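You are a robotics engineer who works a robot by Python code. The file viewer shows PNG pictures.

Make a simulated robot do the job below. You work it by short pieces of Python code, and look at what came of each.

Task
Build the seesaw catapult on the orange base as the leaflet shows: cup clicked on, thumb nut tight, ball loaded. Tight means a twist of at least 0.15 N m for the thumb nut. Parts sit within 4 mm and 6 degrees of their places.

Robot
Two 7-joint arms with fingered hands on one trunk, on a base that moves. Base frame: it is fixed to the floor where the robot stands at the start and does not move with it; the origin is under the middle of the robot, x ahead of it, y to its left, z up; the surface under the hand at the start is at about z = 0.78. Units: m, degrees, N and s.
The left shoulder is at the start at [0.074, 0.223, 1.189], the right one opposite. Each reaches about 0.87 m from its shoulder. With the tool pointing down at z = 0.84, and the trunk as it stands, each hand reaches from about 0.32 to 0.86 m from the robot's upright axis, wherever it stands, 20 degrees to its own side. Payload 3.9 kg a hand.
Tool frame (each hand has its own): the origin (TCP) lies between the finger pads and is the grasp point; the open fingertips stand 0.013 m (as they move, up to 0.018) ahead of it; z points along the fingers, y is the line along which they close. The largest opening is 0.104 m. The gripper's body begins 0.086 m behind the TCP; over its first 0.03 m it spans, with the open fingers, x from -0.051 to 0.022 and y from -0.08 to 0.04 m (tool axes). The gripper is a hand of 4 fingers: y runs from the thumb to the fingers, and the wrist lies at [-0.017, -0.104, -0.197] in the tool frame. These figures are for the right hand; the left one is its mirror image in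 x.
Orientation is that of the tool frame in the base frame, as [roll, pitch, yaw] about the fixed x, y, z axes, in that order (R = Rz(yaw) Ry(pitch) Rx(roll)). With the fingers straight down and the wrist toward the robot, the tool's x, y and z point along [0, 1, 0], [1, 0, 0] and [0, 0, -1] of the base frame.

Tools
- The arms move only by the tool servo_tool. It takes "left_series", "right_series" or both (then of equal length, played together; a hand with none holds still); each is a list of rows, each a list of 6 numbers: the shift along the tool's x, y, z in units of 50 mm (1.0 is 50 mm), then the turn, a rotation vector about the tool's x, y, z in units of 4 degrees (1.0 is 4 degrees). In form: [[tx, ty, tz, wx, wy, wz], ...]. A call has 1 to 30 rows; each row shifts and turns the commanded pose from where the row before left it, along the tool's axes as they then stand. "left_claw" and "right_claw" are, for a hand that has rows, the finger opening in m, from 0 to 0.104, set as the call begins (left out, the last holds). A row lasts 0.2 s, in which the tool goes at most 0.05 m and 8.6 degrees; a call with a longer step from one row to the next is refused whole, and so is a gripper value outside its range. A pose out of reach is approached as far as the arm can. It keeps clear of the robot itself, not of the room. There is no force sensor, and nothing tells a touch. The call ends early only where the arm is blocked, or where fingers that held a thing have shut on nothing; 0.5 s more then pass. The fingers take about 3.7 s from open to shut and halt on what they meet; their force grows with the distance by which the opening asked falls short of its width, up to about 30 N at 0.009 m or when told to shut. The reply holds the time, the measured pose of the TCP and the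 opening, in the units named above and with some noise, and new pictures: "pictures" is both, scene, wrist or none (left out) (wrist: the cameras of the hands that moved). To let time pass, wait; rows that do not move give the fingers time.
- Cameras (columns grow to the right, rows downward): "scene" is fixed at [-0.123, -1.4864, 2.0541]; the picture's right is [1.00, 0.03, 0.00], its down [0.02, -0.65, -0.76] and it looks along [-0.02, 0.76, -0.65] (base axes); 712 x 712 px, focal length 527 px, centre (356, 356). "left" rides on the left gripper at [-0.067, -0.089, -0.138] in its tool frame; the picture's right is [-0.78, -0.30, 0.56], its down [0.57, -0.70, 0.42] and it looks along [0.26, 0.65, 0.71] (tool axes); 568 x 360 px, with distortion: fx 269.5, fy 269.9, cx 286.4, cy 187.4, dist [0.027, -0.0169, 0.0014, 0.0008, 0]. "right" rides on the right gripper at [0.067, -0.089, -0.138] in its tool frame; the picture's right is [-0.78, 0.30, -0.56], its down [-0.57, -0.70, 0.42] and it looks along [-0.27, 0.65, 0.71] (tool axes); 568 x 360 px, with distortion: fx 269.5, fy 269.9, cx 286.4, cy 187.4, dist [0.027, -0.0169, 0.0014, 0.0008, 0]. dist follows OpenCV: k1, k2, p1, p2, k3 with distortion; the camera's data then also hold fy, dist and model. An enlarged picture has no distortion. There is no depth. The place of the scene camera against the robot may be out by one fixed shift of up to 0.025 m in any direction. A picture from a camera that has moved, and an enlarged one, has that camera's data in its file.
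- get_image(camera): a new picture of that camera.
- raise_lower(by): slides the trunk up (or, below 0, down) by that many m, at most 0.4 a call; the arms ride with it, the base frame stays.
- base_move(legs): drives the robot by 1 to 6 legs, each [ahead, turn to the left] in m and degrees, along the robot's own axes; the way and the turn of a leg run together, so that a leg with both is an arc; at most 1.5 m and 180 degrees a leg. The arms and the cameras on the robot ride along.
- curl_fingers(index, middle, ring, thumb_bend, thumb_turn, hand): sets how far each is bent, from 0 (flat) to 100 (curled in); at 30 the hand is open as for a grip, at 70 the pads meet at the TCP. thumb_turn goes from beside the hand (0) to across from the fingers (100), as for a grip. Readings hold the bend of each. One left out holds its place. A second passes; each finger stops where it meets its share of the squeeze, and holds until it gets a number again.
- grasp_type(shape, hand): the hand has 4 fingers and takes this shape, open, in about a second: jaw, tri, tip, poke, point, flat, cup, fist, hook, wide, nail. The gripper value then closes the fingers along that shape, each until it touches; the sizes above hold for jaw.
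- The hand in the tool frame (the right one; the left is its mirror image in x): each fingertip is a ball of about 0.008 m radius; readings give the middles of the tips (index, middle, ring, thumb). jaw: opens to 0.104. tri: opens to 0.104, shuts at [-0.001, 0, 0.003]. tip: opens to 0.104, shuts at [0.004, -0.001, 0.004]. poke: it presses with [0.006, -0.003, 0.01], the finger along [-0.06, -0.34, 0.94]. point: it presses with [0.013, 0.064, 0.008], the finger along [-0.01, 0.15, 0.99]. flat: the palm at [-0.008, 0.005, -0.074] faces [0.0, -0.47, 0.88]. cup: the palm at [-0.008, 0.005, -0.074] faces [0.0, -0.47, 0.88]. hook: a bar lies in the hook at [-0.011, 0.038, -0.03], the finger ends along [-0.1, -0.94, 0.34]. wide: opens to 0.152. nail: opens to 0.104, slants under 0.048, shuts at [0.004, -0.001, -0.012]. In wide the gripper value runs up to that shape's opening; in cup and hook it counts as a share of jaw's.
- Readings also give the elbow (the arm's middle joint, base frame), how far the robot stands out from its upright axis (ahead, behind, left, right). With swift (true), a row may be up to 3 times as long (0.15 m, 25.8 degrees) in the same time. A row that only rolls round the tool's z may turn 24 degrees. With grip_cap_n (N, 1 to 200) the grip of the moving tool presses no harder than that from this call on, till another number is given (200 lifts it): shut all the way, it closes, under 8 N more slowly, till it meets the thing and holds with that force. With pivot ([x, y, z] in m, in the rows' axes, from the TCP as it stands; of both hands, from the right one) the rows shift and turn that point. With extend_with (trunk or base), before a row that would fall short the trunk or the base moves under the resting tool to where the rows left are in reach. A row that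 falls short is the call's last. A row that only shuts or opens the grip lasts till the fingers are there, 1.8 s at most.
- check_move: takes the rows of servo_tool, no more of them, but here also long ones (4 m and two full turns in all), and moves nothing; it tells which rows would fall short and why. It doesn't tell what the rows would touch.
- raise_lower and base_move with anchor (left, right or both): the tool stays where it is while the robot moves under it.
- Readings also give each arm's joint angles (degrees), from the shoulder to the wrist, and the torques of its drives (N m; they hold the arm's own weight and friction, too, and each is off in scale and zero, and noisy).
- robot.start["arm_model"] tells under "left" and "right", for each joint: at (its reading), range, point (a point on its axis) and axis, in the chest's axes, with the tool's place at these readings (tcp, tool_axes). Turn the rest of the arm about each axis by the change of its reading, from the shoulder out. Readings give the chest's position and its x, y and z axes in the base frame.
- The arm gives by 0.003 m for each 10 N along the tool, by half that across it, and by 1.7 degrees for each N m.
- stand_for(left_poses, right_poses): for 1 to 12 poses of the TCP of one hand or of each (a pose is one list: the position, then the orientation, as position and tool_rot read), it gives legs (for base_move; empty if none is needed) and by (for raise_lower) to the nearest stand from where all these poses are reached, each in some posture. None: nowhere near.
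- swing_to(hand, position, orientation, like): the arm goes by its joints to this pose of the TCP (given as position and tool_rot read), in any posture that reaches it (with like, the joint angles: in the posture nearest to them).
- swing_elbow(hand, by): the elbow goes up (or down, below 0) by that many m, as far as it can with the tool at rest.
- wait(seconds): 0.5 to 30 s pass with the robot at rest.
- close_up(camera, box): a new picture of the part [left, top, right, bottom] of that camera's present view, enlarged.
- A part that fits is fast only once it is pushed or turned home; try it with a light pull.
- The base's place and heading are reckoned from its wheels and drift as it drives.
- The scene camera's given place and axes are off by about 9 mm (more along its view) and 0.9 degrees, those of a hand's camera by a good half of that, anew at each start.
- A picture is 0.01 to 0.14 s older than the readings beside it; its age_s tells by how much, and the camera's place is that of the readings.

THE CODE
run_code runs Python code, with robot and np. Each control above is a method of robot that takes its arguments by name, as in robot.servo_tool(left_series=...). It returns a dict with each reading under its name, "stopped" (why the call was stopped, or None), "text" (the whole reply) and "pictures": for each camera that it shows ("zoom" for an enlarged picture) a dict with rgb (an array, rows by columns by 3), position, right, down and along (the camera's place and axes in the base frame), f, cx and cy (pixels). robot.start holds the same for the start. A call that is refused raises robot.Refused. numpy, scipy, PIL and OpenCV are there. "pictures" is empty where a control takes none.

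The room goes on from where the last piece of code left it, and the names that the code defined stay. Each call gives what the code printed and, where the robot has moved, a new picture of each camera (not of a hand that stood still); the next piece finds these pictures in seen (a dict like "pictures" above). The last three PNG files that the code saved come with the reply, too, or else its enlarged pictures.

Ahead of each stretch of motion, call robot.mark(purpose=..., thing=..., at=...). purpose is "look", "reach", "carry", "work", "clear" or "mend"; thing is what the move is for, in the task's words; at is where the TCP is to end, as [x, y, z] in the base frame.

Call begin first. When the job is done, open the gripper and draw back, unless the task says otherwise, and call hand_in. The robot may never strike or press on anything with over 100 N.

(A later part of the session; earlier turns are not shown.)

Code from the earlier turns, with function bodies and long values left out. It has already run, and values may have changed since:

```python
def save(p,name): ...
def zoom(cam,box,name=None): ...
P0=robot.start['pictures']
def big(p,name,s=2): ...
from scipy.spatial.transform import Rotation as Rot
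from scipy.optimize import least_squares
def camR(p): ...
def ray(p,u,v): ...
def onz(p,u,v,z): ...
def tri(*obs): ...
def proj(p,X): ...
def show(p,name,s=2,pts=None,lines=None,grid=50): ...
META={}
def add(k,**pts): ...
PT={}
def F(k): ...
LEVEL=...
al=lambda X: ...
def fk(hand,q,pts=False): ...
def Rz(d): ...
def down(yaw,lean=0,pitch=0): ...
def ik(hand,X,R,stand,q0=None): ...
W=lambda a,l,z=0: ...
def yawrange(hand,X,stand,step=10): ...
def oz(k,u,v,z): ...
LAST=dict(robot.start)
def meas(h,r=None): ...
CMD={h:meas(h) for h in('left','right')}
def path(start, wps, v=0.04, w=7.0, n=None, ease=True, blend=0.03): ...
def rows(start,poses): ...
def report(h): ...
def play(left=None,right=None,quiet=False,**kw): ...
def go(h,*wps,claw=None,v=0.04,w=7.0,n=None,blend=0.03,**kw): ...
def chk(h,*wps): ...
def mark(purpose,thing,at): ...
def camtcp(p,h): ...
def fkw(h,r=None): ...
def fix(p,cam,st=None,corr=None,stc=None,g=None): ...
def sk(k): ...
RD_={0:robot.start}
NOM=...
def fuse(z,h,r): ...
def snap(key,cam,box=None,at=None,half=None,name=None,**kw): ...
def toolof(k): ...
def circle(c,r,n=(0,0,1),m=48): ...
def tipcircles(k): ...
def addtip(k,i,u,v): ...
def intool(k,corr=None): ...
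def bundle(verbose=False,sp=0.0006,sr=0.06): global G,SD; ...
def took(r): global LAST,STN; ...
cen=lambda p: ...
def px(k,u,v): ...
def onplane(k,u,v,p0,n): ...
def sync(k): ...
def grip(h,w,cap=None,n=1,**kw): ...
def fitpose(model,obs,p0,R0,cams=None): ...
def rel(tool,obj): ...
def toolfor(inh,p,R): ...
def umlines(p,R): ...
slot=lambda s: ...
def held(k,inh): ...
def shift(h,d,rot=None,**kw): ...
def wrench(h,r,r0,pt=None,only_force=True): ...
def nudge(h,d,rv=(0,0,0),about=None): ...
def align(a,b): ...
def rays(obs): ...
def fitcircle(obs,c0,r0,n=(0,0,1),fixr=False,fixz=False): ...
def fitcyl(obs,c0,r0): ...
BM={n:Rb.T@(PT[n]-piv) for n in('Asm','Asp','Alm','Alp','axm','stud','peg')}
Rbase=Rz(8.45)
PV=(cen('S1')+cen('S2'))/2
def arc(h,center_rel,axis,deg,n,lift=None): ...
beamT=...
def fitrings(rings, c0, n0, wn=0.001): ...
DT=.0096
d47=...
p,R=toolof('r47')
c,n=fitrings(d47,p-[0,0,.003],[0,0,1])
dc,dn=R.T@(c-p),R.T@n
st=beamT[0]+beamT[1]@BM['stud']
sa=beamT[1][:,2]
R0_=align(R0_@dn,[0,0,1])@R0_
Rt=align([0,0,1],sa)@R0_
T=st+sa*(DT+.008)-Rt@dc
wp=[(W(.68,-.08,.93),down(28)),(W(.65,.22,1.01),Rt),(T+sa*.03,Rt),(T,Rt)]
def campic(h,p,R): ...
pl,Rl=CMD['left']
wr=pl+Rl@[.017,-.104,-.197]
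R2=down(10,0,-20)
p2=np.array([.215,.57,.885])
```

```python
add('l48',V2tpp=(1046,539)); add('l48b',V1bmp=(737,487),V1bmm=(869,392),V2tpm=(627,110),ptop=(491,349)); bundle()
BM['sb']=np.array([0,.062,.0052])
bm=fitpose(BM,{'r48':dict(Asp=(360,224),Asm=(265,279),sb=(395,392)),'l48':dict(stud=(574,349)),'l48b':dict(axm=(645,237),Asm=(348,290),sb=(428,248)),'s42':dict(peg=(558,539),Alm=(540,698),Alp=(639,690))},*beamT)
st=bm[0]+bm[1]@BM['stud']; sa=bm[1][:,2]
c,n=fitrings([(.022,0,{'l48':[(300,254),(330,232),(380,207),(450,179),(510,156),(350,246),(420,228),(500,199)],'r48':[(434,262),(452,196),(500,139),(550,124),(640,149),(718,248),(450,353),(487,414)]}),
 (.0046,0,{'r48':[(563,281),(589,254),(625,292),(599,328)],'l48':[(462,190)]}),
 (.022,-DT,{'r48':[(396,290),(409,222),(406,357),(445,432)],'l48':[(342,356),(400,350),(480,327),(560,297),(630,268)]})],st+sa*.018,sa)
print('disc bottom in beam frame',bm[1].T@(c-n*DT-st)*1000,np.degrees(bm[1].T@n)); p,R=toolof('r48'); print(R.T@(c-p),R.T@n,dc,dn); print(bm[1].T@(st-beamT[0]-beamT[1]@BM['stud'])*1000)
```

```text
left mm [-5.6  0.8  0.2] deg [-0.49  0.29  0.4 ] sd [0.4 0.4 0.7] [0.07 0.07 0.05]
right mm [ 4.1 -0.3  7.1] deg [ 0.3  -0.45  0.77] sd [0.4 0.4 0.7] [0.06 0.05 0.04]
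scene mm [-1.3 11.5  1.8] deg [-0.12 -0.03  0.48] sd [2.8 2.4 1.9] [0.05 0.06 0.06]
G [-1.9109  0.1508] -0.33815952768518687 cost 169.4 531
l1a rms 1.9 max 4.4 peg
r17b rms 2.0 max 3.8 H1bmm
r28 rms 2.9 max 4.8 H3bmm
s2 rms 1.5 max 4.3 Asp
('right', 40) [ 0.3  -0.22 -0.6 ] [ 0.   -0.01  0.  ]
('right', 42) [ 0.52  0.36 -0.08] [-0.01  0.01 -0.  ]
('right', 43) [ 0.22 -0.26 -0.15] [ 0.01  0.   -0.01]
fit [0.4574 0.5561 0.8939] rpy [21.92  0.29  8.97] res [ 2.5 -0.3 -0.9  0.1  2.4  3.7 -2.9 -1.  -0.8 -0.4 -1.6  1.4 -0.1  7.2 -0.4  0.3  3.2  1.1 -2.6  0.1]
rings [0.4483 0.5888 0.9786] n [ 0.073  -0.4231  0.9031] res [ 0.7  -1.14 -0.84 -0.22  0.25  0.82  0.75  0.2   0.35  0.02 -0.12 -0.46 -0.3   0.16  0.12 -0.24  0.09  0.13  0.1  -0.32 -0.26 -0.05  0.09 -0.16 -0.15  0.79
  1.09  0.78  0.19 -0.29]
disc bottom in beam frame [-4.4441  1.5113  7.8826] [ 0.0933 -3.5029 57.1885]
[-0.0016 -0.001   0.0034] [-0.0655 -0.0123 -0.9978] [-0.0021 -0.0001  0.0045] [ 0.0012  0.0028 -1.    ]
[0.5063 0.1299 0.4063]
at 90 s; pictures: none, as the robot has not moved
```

```python
def sdist(poly,pts):
    a=poly[:-1]; e=poly[1:]-a; out=[]; sg=np.sign(np.sum(a[:,0]*e[:,1]-a[:,1]*e[:,0]))
    for q in pts:
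        t=np.clip(((q-a)*e).sum(1)/(e*e).sum(1),0,1); d=q-(a+e*t[:,None]); m=np.linalg.norm(d,axis=1); i=m.argmin(); out.append(m[i]*-sg*np.sign(e[i,0]*d[i,1]-e[i,1]*d[i,0]))
    return np.array(out)
def fitrings(rings,c0,n0,wn=1e-3):
    n0=np.array(n0,float); a=np.cross(n0,[0,1,0]); a/=np.linalg.norm(a); b=np.cross(n0,a); Q={k:F(k) for r,h,o in rings for k in o}
    def N(x): n=n0+a*x[3]+b*x[4]; return n/np.linalg.norm(n)
    def res(x):
        n=N(x); out=[]
        for r,h,o in rings:
            C=np.array(circle(x[:3]+n*h,r,n,120))
            for k,L in o.items():
                s=META[k][2]; out+=list(sdist(proj(Q[k],C),(np.array(L,float)+.5)/s-.5)*((x[:3]-Q[k]['position'])@Q[k]['along'])/Q[k]['f'])
        return np.r_[np.array(out)*1000,x[3:]*57.3*wn]
    s=least_squares(res,np.r_[c0,0,0],x_scale=[.001]*3+[.02]*2); print('rings',s.x[:3],'n',N(s.x),'res',np.round(s.fun[:-2],2)); return s.x[:3],N(s.x)
d48=[(.022,0,{'l48':[(300,254),(330,232),(380,207),(450,179),(510,156),(350,246),(420,228),(500,199)],'r48':[(434,262),(452,196),(500,139),(550,124),(640,149),(718,248),(450,353),(487,414)]}),
 (.0046,0,{'r48':[(563,281),(589,254),(625,292),(599,328)],'l48':[(462,190)]}),
 (.022,-DT,{'r48':[(396,290),(409,222),(406,357),(445,432)],'l48':[(342,356),(400,350),(480,327),(560,297),(630,268)]})]
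c,n=fitrings(d48,p+R@dc,R@dn)
print('disc bottom in beam frame',bm[1].T@(c-n*DT-st)*1000,np.degrees(bm[1].T@n)); print(R.T@(c-p),R.T@n,dc,dn)
dl=lambda c,n:[circle(c,.022,n),circle(c,.0046,n),circle(c-n*DT,.022,n)]
sl=lambda bm:[circle(bm[0]+bm[1]@BM['stud'],.003,bm[1][:,2]),circle(bm[0]+bm[1]@BM['sb'],.004,bm[1][:,2])]
show(F('l48'),'a.png',lines=dl(c,n)+sl(bm)); show(F('r48'),'b.png',lines=dl(c,n)+sl(bm))
```

```text
rings [0.4486 0.5889 0.9785] n [ 0.0524 -0.3713  0.9271] res [-0.45 -0.04  0.15  0.09  0.15 -0.31  0.01 -0.09  0.01 -0.3  -0.06 -0.13 -0.07 -0.26  0.01 -0.12  0.06  0.14 -0.09 -0.21  0.08  0.02  0.32 -0.09  0.   -0.24
  0.16  0.22  0.08  0.03]
disc bottom in beam frame [-4.0594  0.92    7.6961] [-0.6191 -0.0989 57.2923]
[-0.0018 -0.0007  0.0036] [-0.0083  0.0081 -0.9999] [-0.0021 -0.0001  0.0045] [ 0.0012  0.0028 -1.    ]
at 90 s; pictures: a.png, b.png
```

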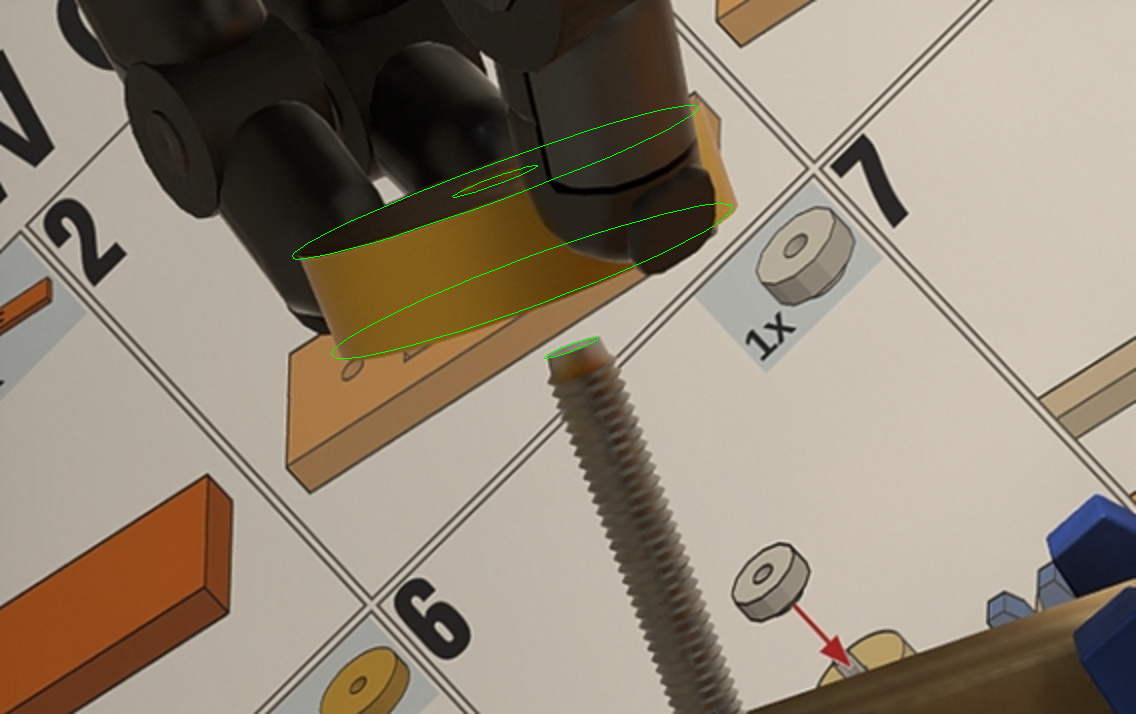

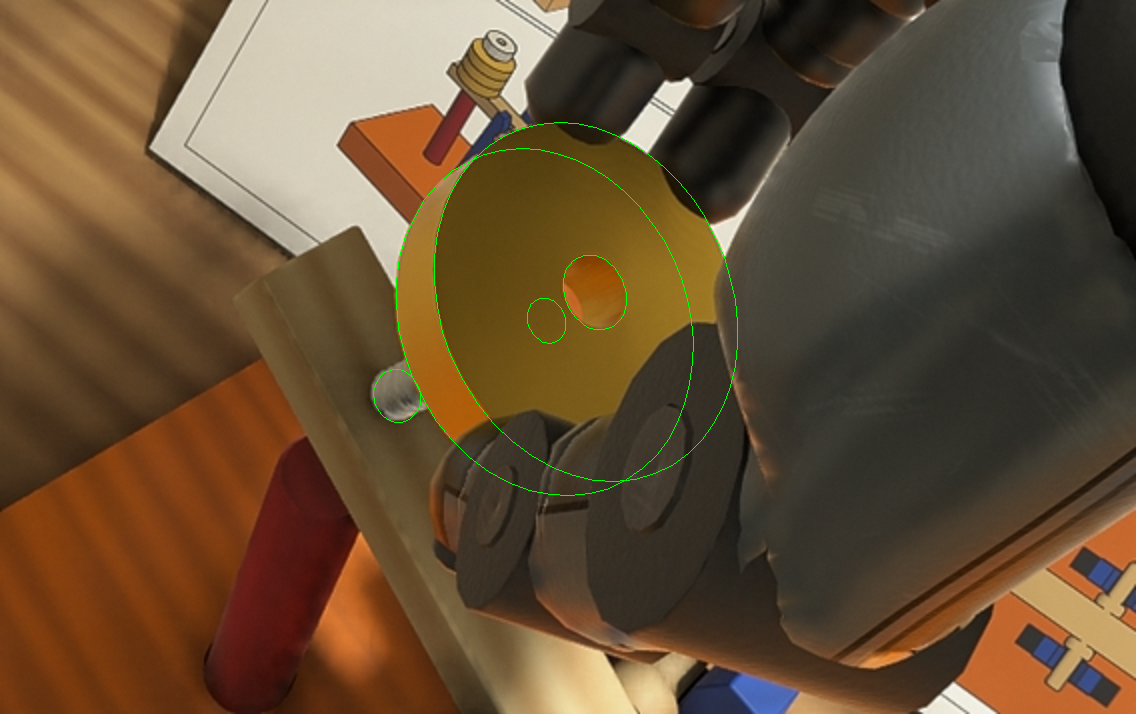

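```python
dc,dn=R.T@(c-p),R.T@n
shift('right',bm[1]@[3.8,-.6,-5.7],n=3)
def dheld(k): p,R=toolof(k); return p+R@dc,R@dn
snap('r49','right',at=CMD['right'][0]-[0,0,.02],half=80); show(F('r49'),'a.png',lines=dl(*dheld('r49'))+sl(bm),pts=[bm[0]+bm[1]@BM[k] for k in('Asm','Asp')])
snap('l49','left',at=st,half=48); show(F('l49'),'b.png',lines=dl(*dheld('r49'))+sl(bm))
c,n=dheld('r49'); print(bm[1].T@(c-n*DT-st)*1000)
```

```text
[49] t=90.9 right p=[0.4525 0.591  0.9762] err_mm=[-1.9  0.4 -1. ] err_deg=[-0.04 -0.03  0.03] open=0.0347 stop=None
    q=[73.1, 30.7, -78.3, 94.5, 25.3, -68.8, 106.9] tau=[18.2, 3.7, 9.58, 0.74, -1.43, 0.4, -0.02]
[ 1.365  -0.1865  1.5771]
at 91 s; pictures: scene, right, a.png, b.png
```

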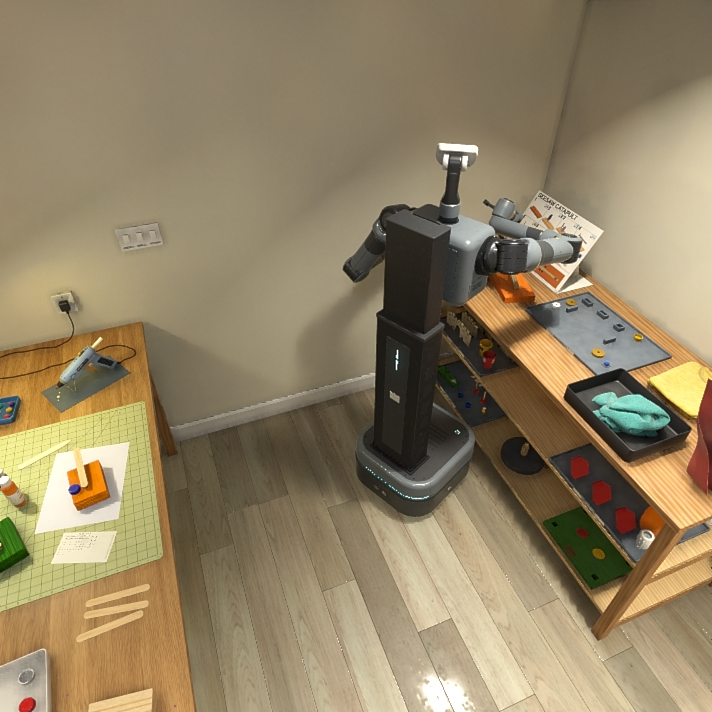

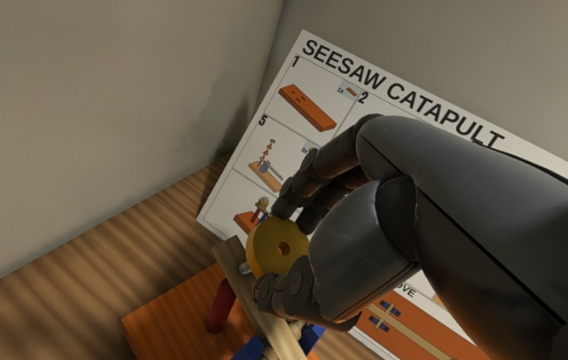

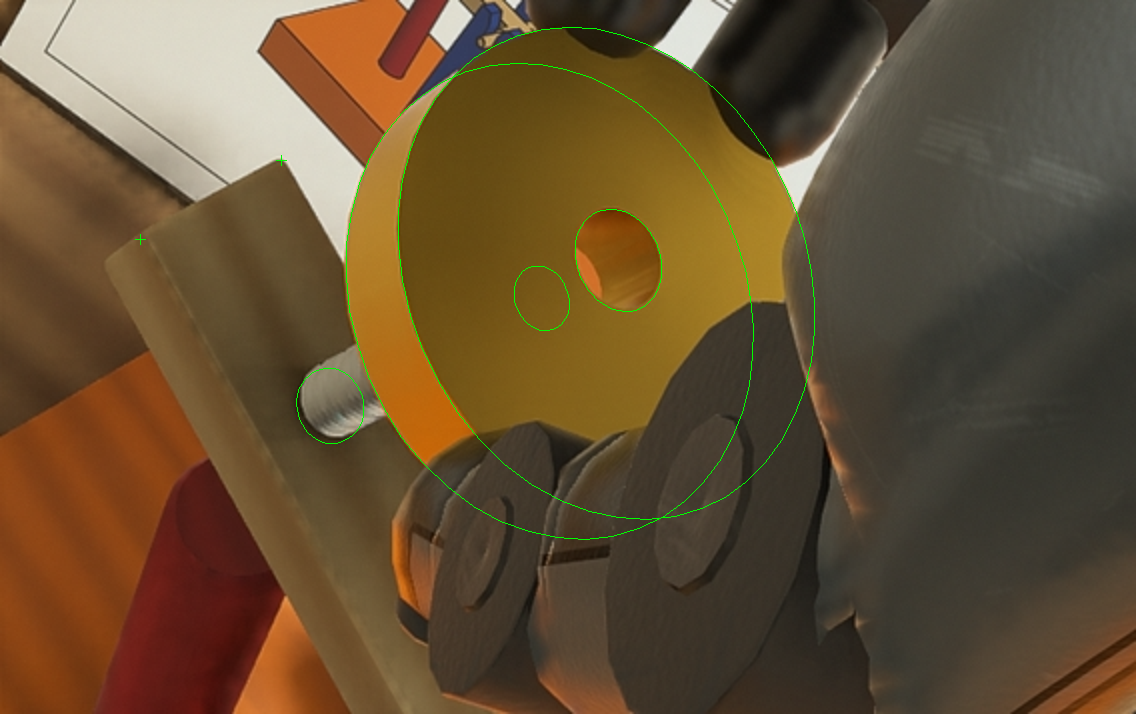

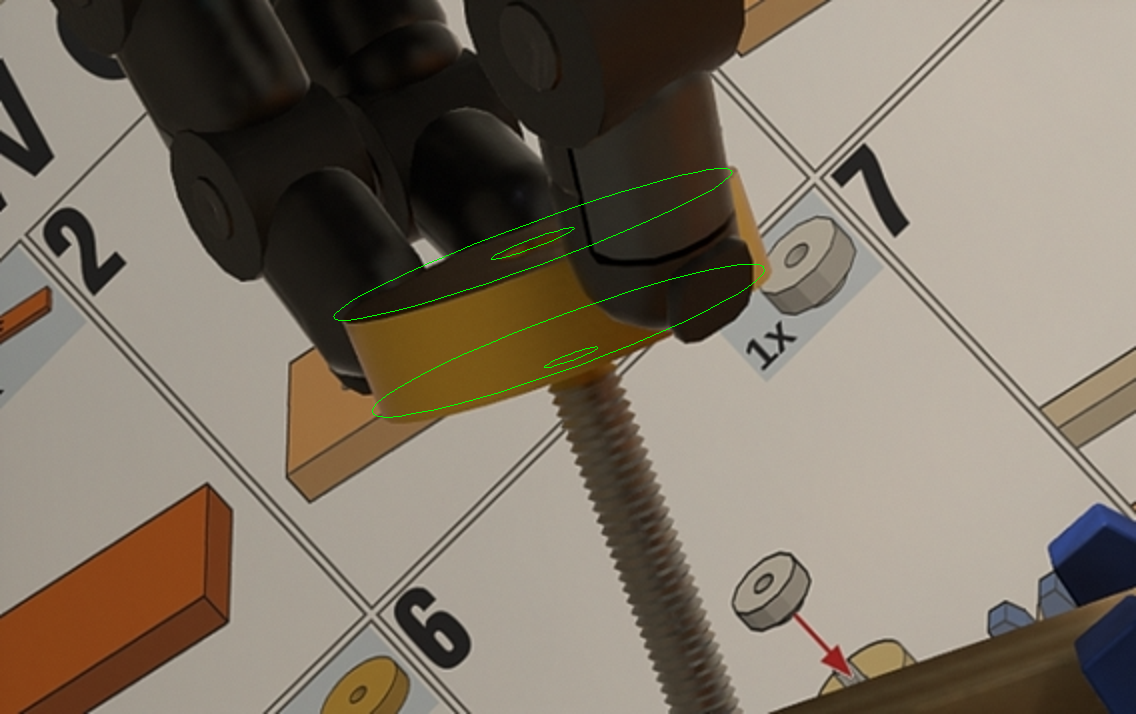

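```python
mark('work','first brass disc onto the stud',CMD['right'][0]-sa*.04)
p,R=CMD['right']; q=p+bm[1]@[-.0009,.0004,0]
play(right=[(q-sa*.0003,R),(q-sa*.002,R),(q-sa*.0045,R),(q-sa*.007,R)])
snap('r50','right',at=CMD['right'][0]-[0,0,.02],half=80); show(F('r50'),'a.png',lines=sl(bm),pts=[bm[0]+bm[1]@BM[k] for k in('Asm','Asp')]+[dheld('r50')[0]])
snap('l50','left',at=st-[0,0,.015],half=48); show(F('l50'),'b.png',lines=sl(bm))
c,n=dheld('r50'); print(bm[1].T@(c-n*DT-st)*1000)
```

```text
[50] t=92.0 right p=[0.4509 0.5921 0.9714] err_mm=[-2.1 -1.3  0.5] err_deg=[ 0.09 -0.03  0.1 ] open=0.0347 stop=None
    q=[72.8, 30.1, -78.6, 93.8, 24.8, -68.5, 107.2] tau=[18.35, 3.04, 9.55, 1.13, -1.41, 0.22, 0.05]
[-0.5439 -0.5368 -3.9016]
at 92 s; pictures: scene, right, a.png, b.png
```

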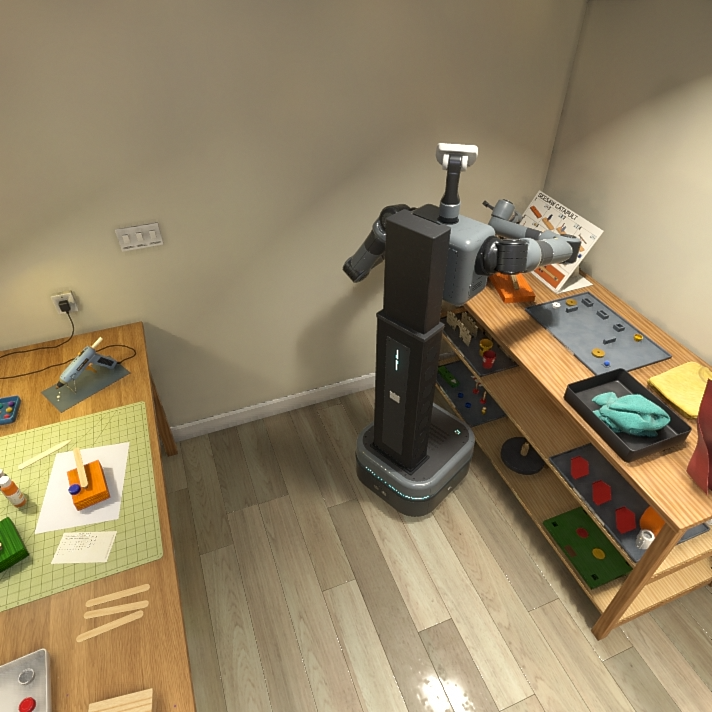

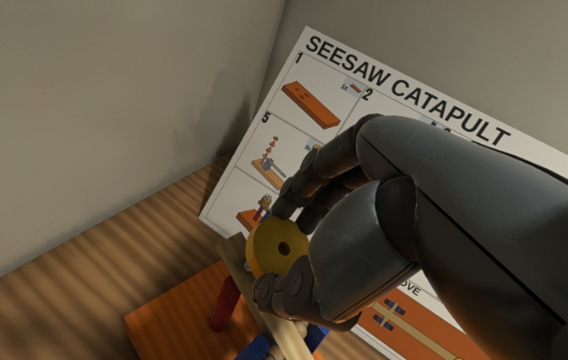

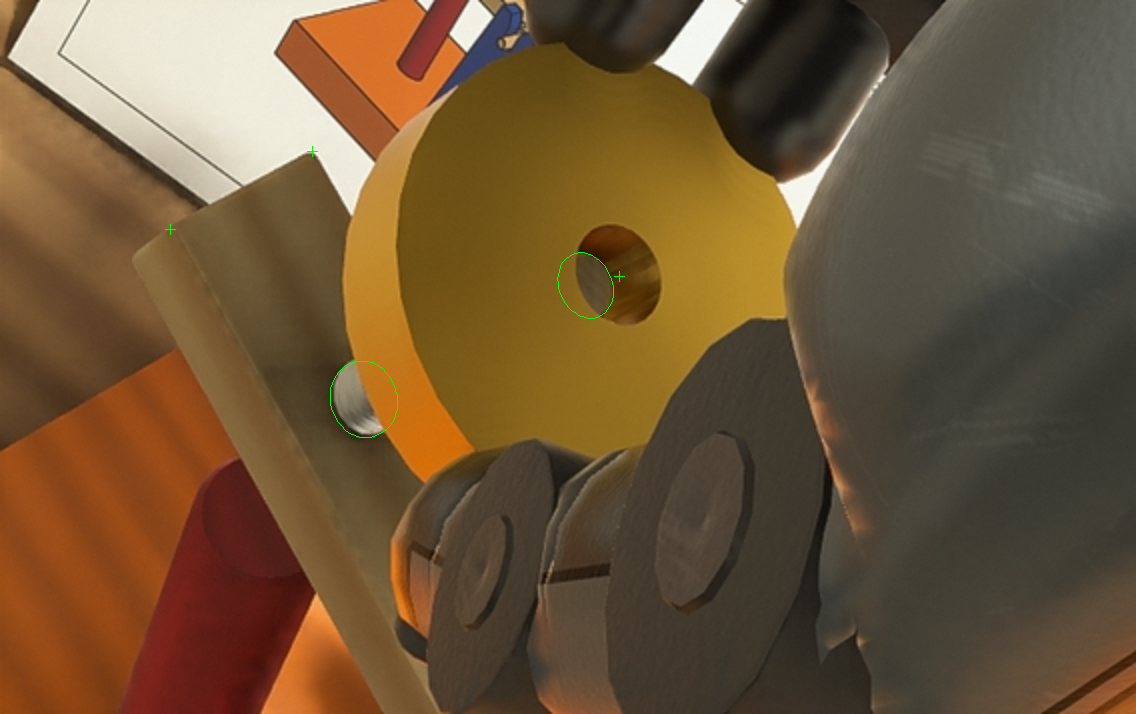

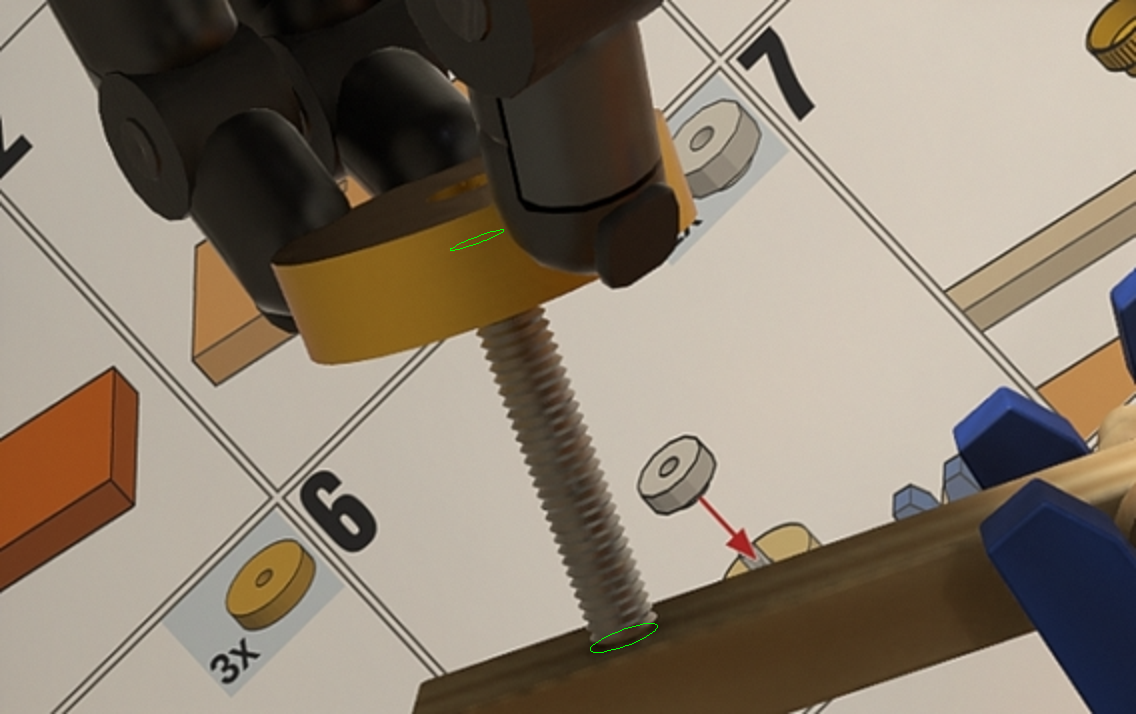

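```python
p,R=CMD['right']; tl=toolof('r50'); cpv=p+(bm[0]-tl[0]); axl=np.r_[bm[1][:2,0],0]; axl/=np.linalg.norm(axl)
ss=[2,6,11,16,21,26,30,33,35,36,36.5,36.5,36.5,36.5]; tt=[0,0,0,0,0,1,3,6,9.5,13,16,18.7,20.6,21.5]
ps=[]
for s,t in zip(ss,tt):
    Q=Rot.from_rotvec(-axl*np.radians(t)).as_matrix(); ps.append((cpv+Q@(p-sa*s/1000+bm[1]@[.0003,.0003,0]-cpv),Q@R))
print(robot.check_move(right_series=rows(CMD['right'],ps))['text'])
play(right=ps); print(wrench('right',LAST,RD_[50]),LAST['right_fingertips'])
lev=(PV+[0,0,.0008],Rbase)
snap('r51','right',at=CMD['right'][0]-[0,0,.02],half=110); show(F('r51'),'a.png',lines=sl(lev),pts=[lev[0]+lev[1]@BM[k] for k in('Asm','Asp','axm')]+[dheld('r51')[0]])
snap('l51','left',at=PV+[0,.04,.01],half=60); show(F('l51'),'b.png',lines=sl(lev),pts=[lev[0]+lev[1]@BM[k] for k in('Asm','Asp','axm')])
```

```text
every row is in reach
right fingertips at the last pose, as now bent (base frame): [[0.459, 0.642, 0.911], [0.473, 0.627, 0.911], [0.461, 0.593, 0.979], [0.426, 0.6, 0.911]]
[51] t=95.2 right p=[0.4489 0.6203 0.9129] err_mm=[-0.1  1.  -2.5] err_deg=[ 0.06 -0.35  0.14] open=0.0347 stop=None
    q=[80.3, 11.3, -82.1, 65.4, 44.0, -73.1, 87.8] tau=[20.23, 3.81, 7.78, 0.1, -1.37, 0.17, 0.01]
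[-1.46 -0.81  1.35] [[0.0088, 0.0236, 0.0042], [-0.0112, 0.0248, 0.0035], [-0.0299, -0.0047, -0.0641], [0.0006, -0.0282, 0.0031]]
at 95 s; pictures: scene, right, a.png, b.png
```

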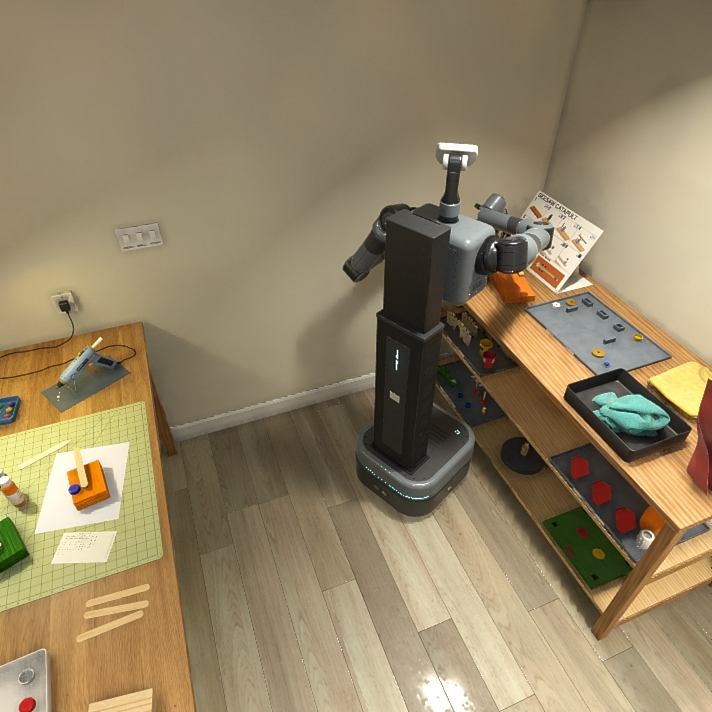

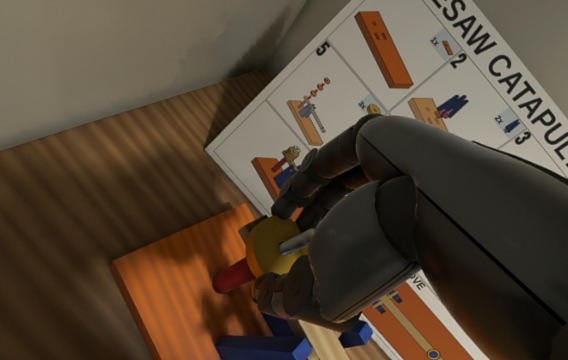

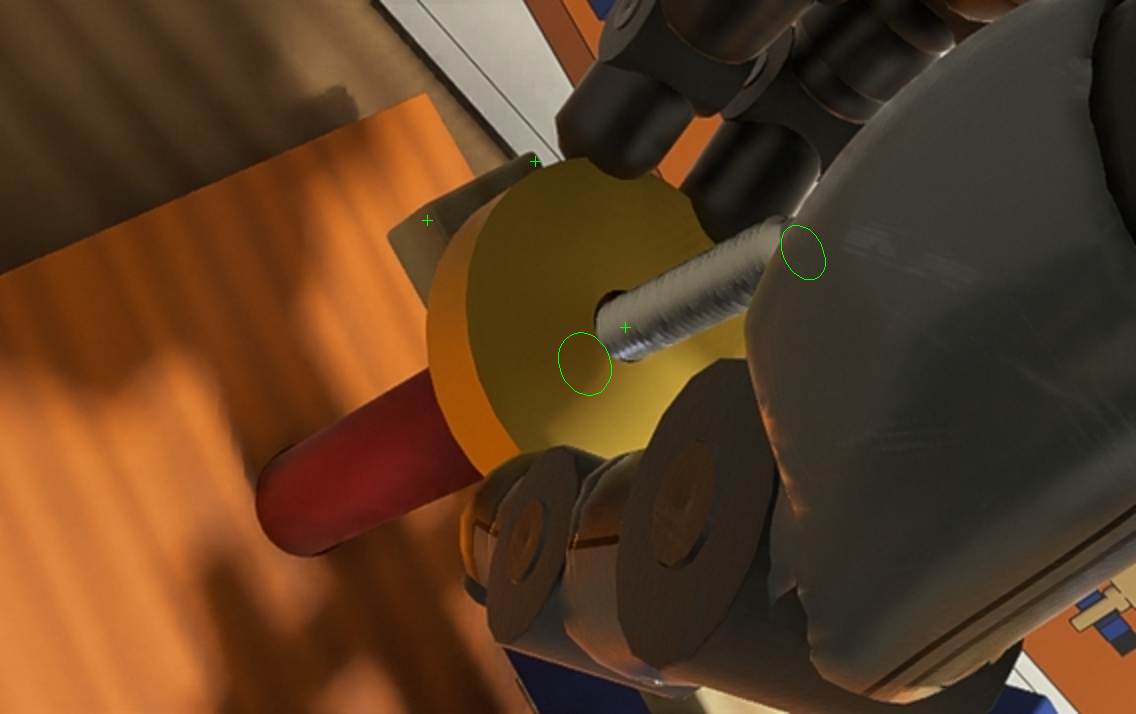

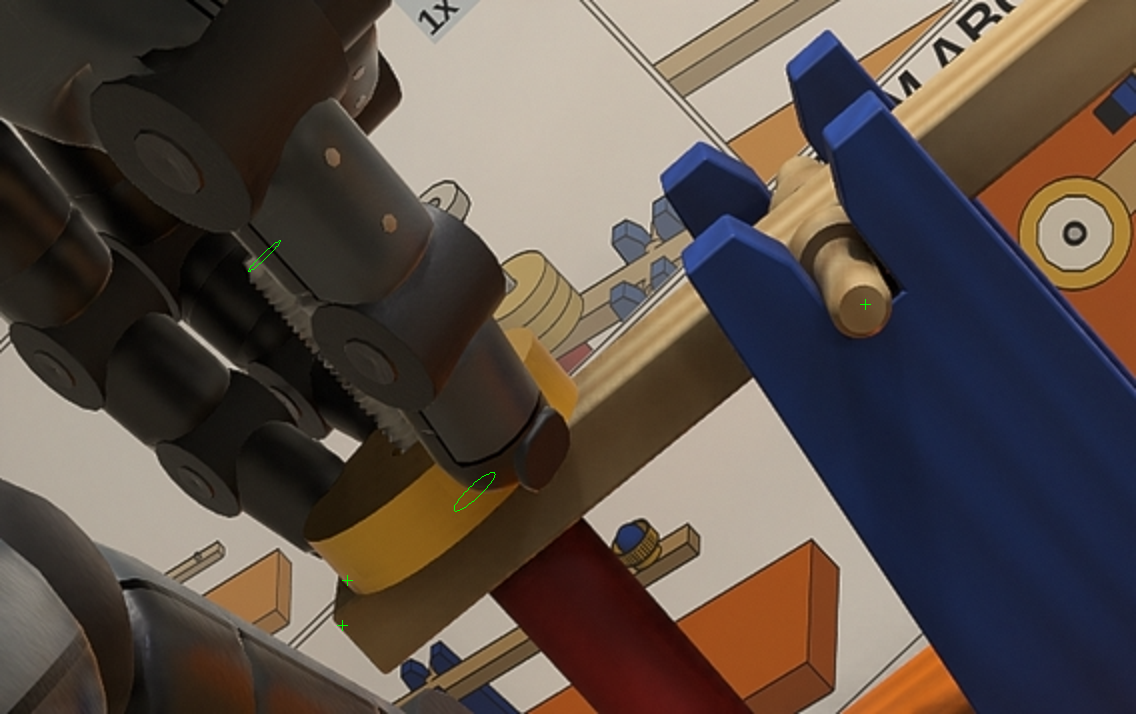

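```python
p,R=CMD['right']; mark('clear','first brass disc',p+[0,0,.06])
grip('right',0.056)
snap('r52','right',at=CMD['right'][0]-[0,0,.04],half=150); show(F('r52'),'a.png',lines=sl(lev),pts=[lev[0]+lev[1]@BM[k] for k in('Asm','Asp','axm')]+[PT[k] for k in('Opp','Omp','V1bmp','V1tpp')])
snap('l52','left',at=PV+[0,.04,.01],half=60); show(F('l52'),'b.png',lines=sl(lev),pts=[lev[0]+lev[1]@BM[k] for k in('Asm','Asp','axm')])
print(al(PT['dA']),al(PT['H1bmp']),al(PT['B1tmp']),al(PT['nut']))
```

```text
[52] t=96.8 right p=[0.4464 0.6189 0.9145] err_mm=[-2.6 -0.4 -0.9] err_deg=[ 0.13 -0.42  0.14] open=0.0559 stop=None
    q=[80.3, 11.3, -82.1, 65.4, 43.9, -73.1, 87.8] tau=[19.07, 3.09, 6.96, -0.17, -1.15, 0.21, -0.02]
    tips [[0.0096, 0.0354, 0.0048], [-0.0116, 0.0359, 0.0041], [-0.0303, -0.0074, -0.055], [-0.0012, -0.0366, 0.0033]]
[0.7666 0.004  0.793 ] [ 0.8143 -0.0007  0.7833] [ 0.7108 -0.0303  0.8025] [0.6922 0.0075 0.798 ]
at 97 s; pictures: scene, right, a.png, b.png
```

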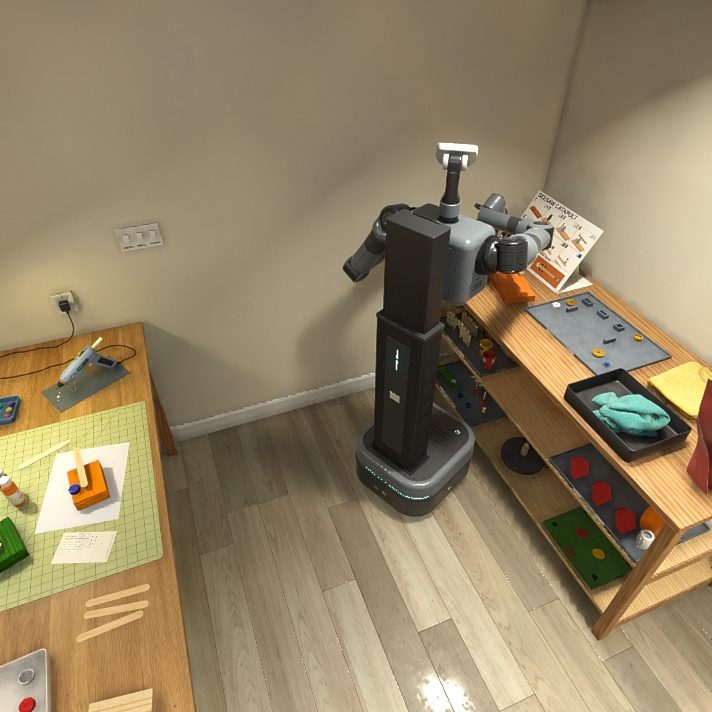

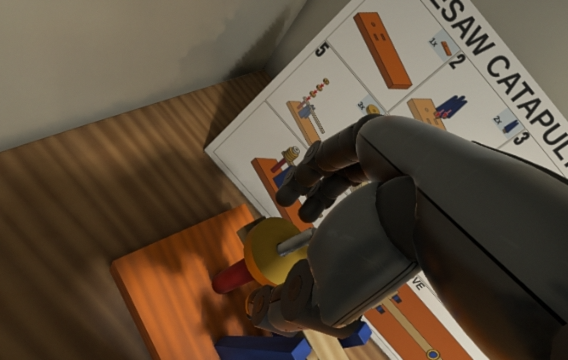

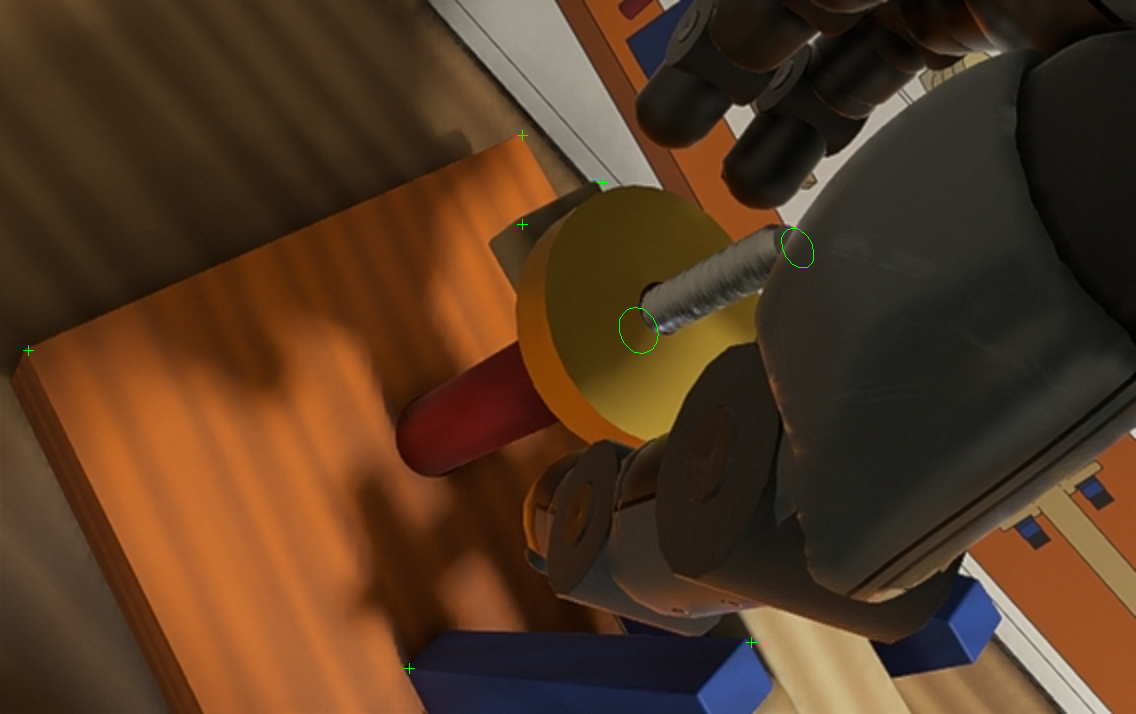

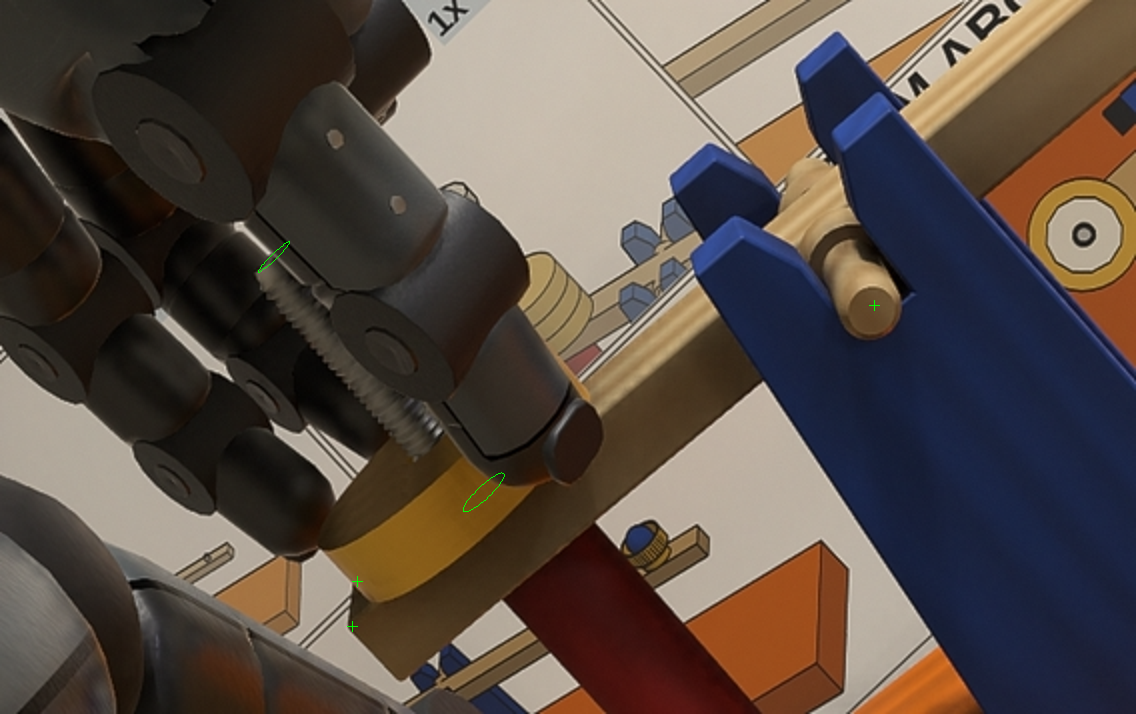

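```python
add('r52',Opp=(522,134),Omp=(26,349),V1bmp=(408,668),V1tpp=(750,641),V2tpm=(1002,617)); bundle(); sync('r52'); p,R=CMD['right']
Rd=down(48); g=PT['dA']+Rd@[0.001,.001,0]; g[2]=.7965
mark('reach','second brass disc',g)
go('right',(p+[0,0,.08],R),(W(.69,.10,.965),Rd),(g+[0,0,.09],Rd),(g+[0,0,.026],Rd),blend=0.025)
snap('r53','right',at=PT['dA'],half=150,name='a.png',pts=[PT[n] for n in('dA','nut','H1bmm','H1bmp','B1tmm','B1tmp')])
snap('l53','left',at=PV+[0,.04,.01],half=60); show(F('l53'),'b.png',lines=sl(lev),pts=[lev[0]+lev[1]@BM[k] for k in('Asm','Asp','axm')])
snap('l53b','left',at=PV+Rbase@BM['peg']-[0,0,.03],half=100); show(F('l53b'),'c.png',pts=[lev[0]+lev[1]@BM[k] for k in('Alm','Alp','peg')])
print(toolof('r53')[0]-CMD['right'][0])
```

```text
left mm [-5.6  0.8  0.2] deg [-0.49  0.28  0.4 ] sd [0.4 0.4 0.7] [0.07 0.07 0.05]
right mm [ 4.1 -0.2  7. ] deg [ 0.29 -0.44  0.77] sd [0.4 0.4 0.7] [0.05 0.05 0.04]
scene mm [-1.8 11.4  1.6] deg [-0.12 -0.02  0.48] sd [2.8 2.4 1.9] [0.05 0.06 0.06]
G [-2.0307  0.1535] -0.3404911454233139 cost 173.4 541
l1a rms 1.9 max 4.4 peg
r17b rms 2.0 max 3.8 H1bmm
r28 rms 2.9 max 4.8 H3bmm
s2 rms 1.5 max 4.3 Asp
('right', 42) [ 0.48  0.37 -0.06] [-0.01  0.01 -0.01]
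('right', 43) [ 0.21 -0.26 -0.14] [ 0.01  0.   -0.01]
('right', 52) [ 0.26  0.18 -0.12] [-0.01  0.03  0.01]
[53] t=100.5 right p=[0.6984 0.3078 0.8196] err_mm=[-3.4 -1.7 -2.9] err_deg=[-0.31  0.41  0.1 ] open=0.0566 stop=None
    q=[48.4, 72.6, -76.6, 105.0, 34.9, -42.7, 70.8] tau=[13.6, 7.72, 8.81, 0.85, -0.88, 0.33, 0.03]
[-0.0027 -0.0008 -0.0031]
at 101 s; pictures: scene, right, a.png, b.png, c.png
```

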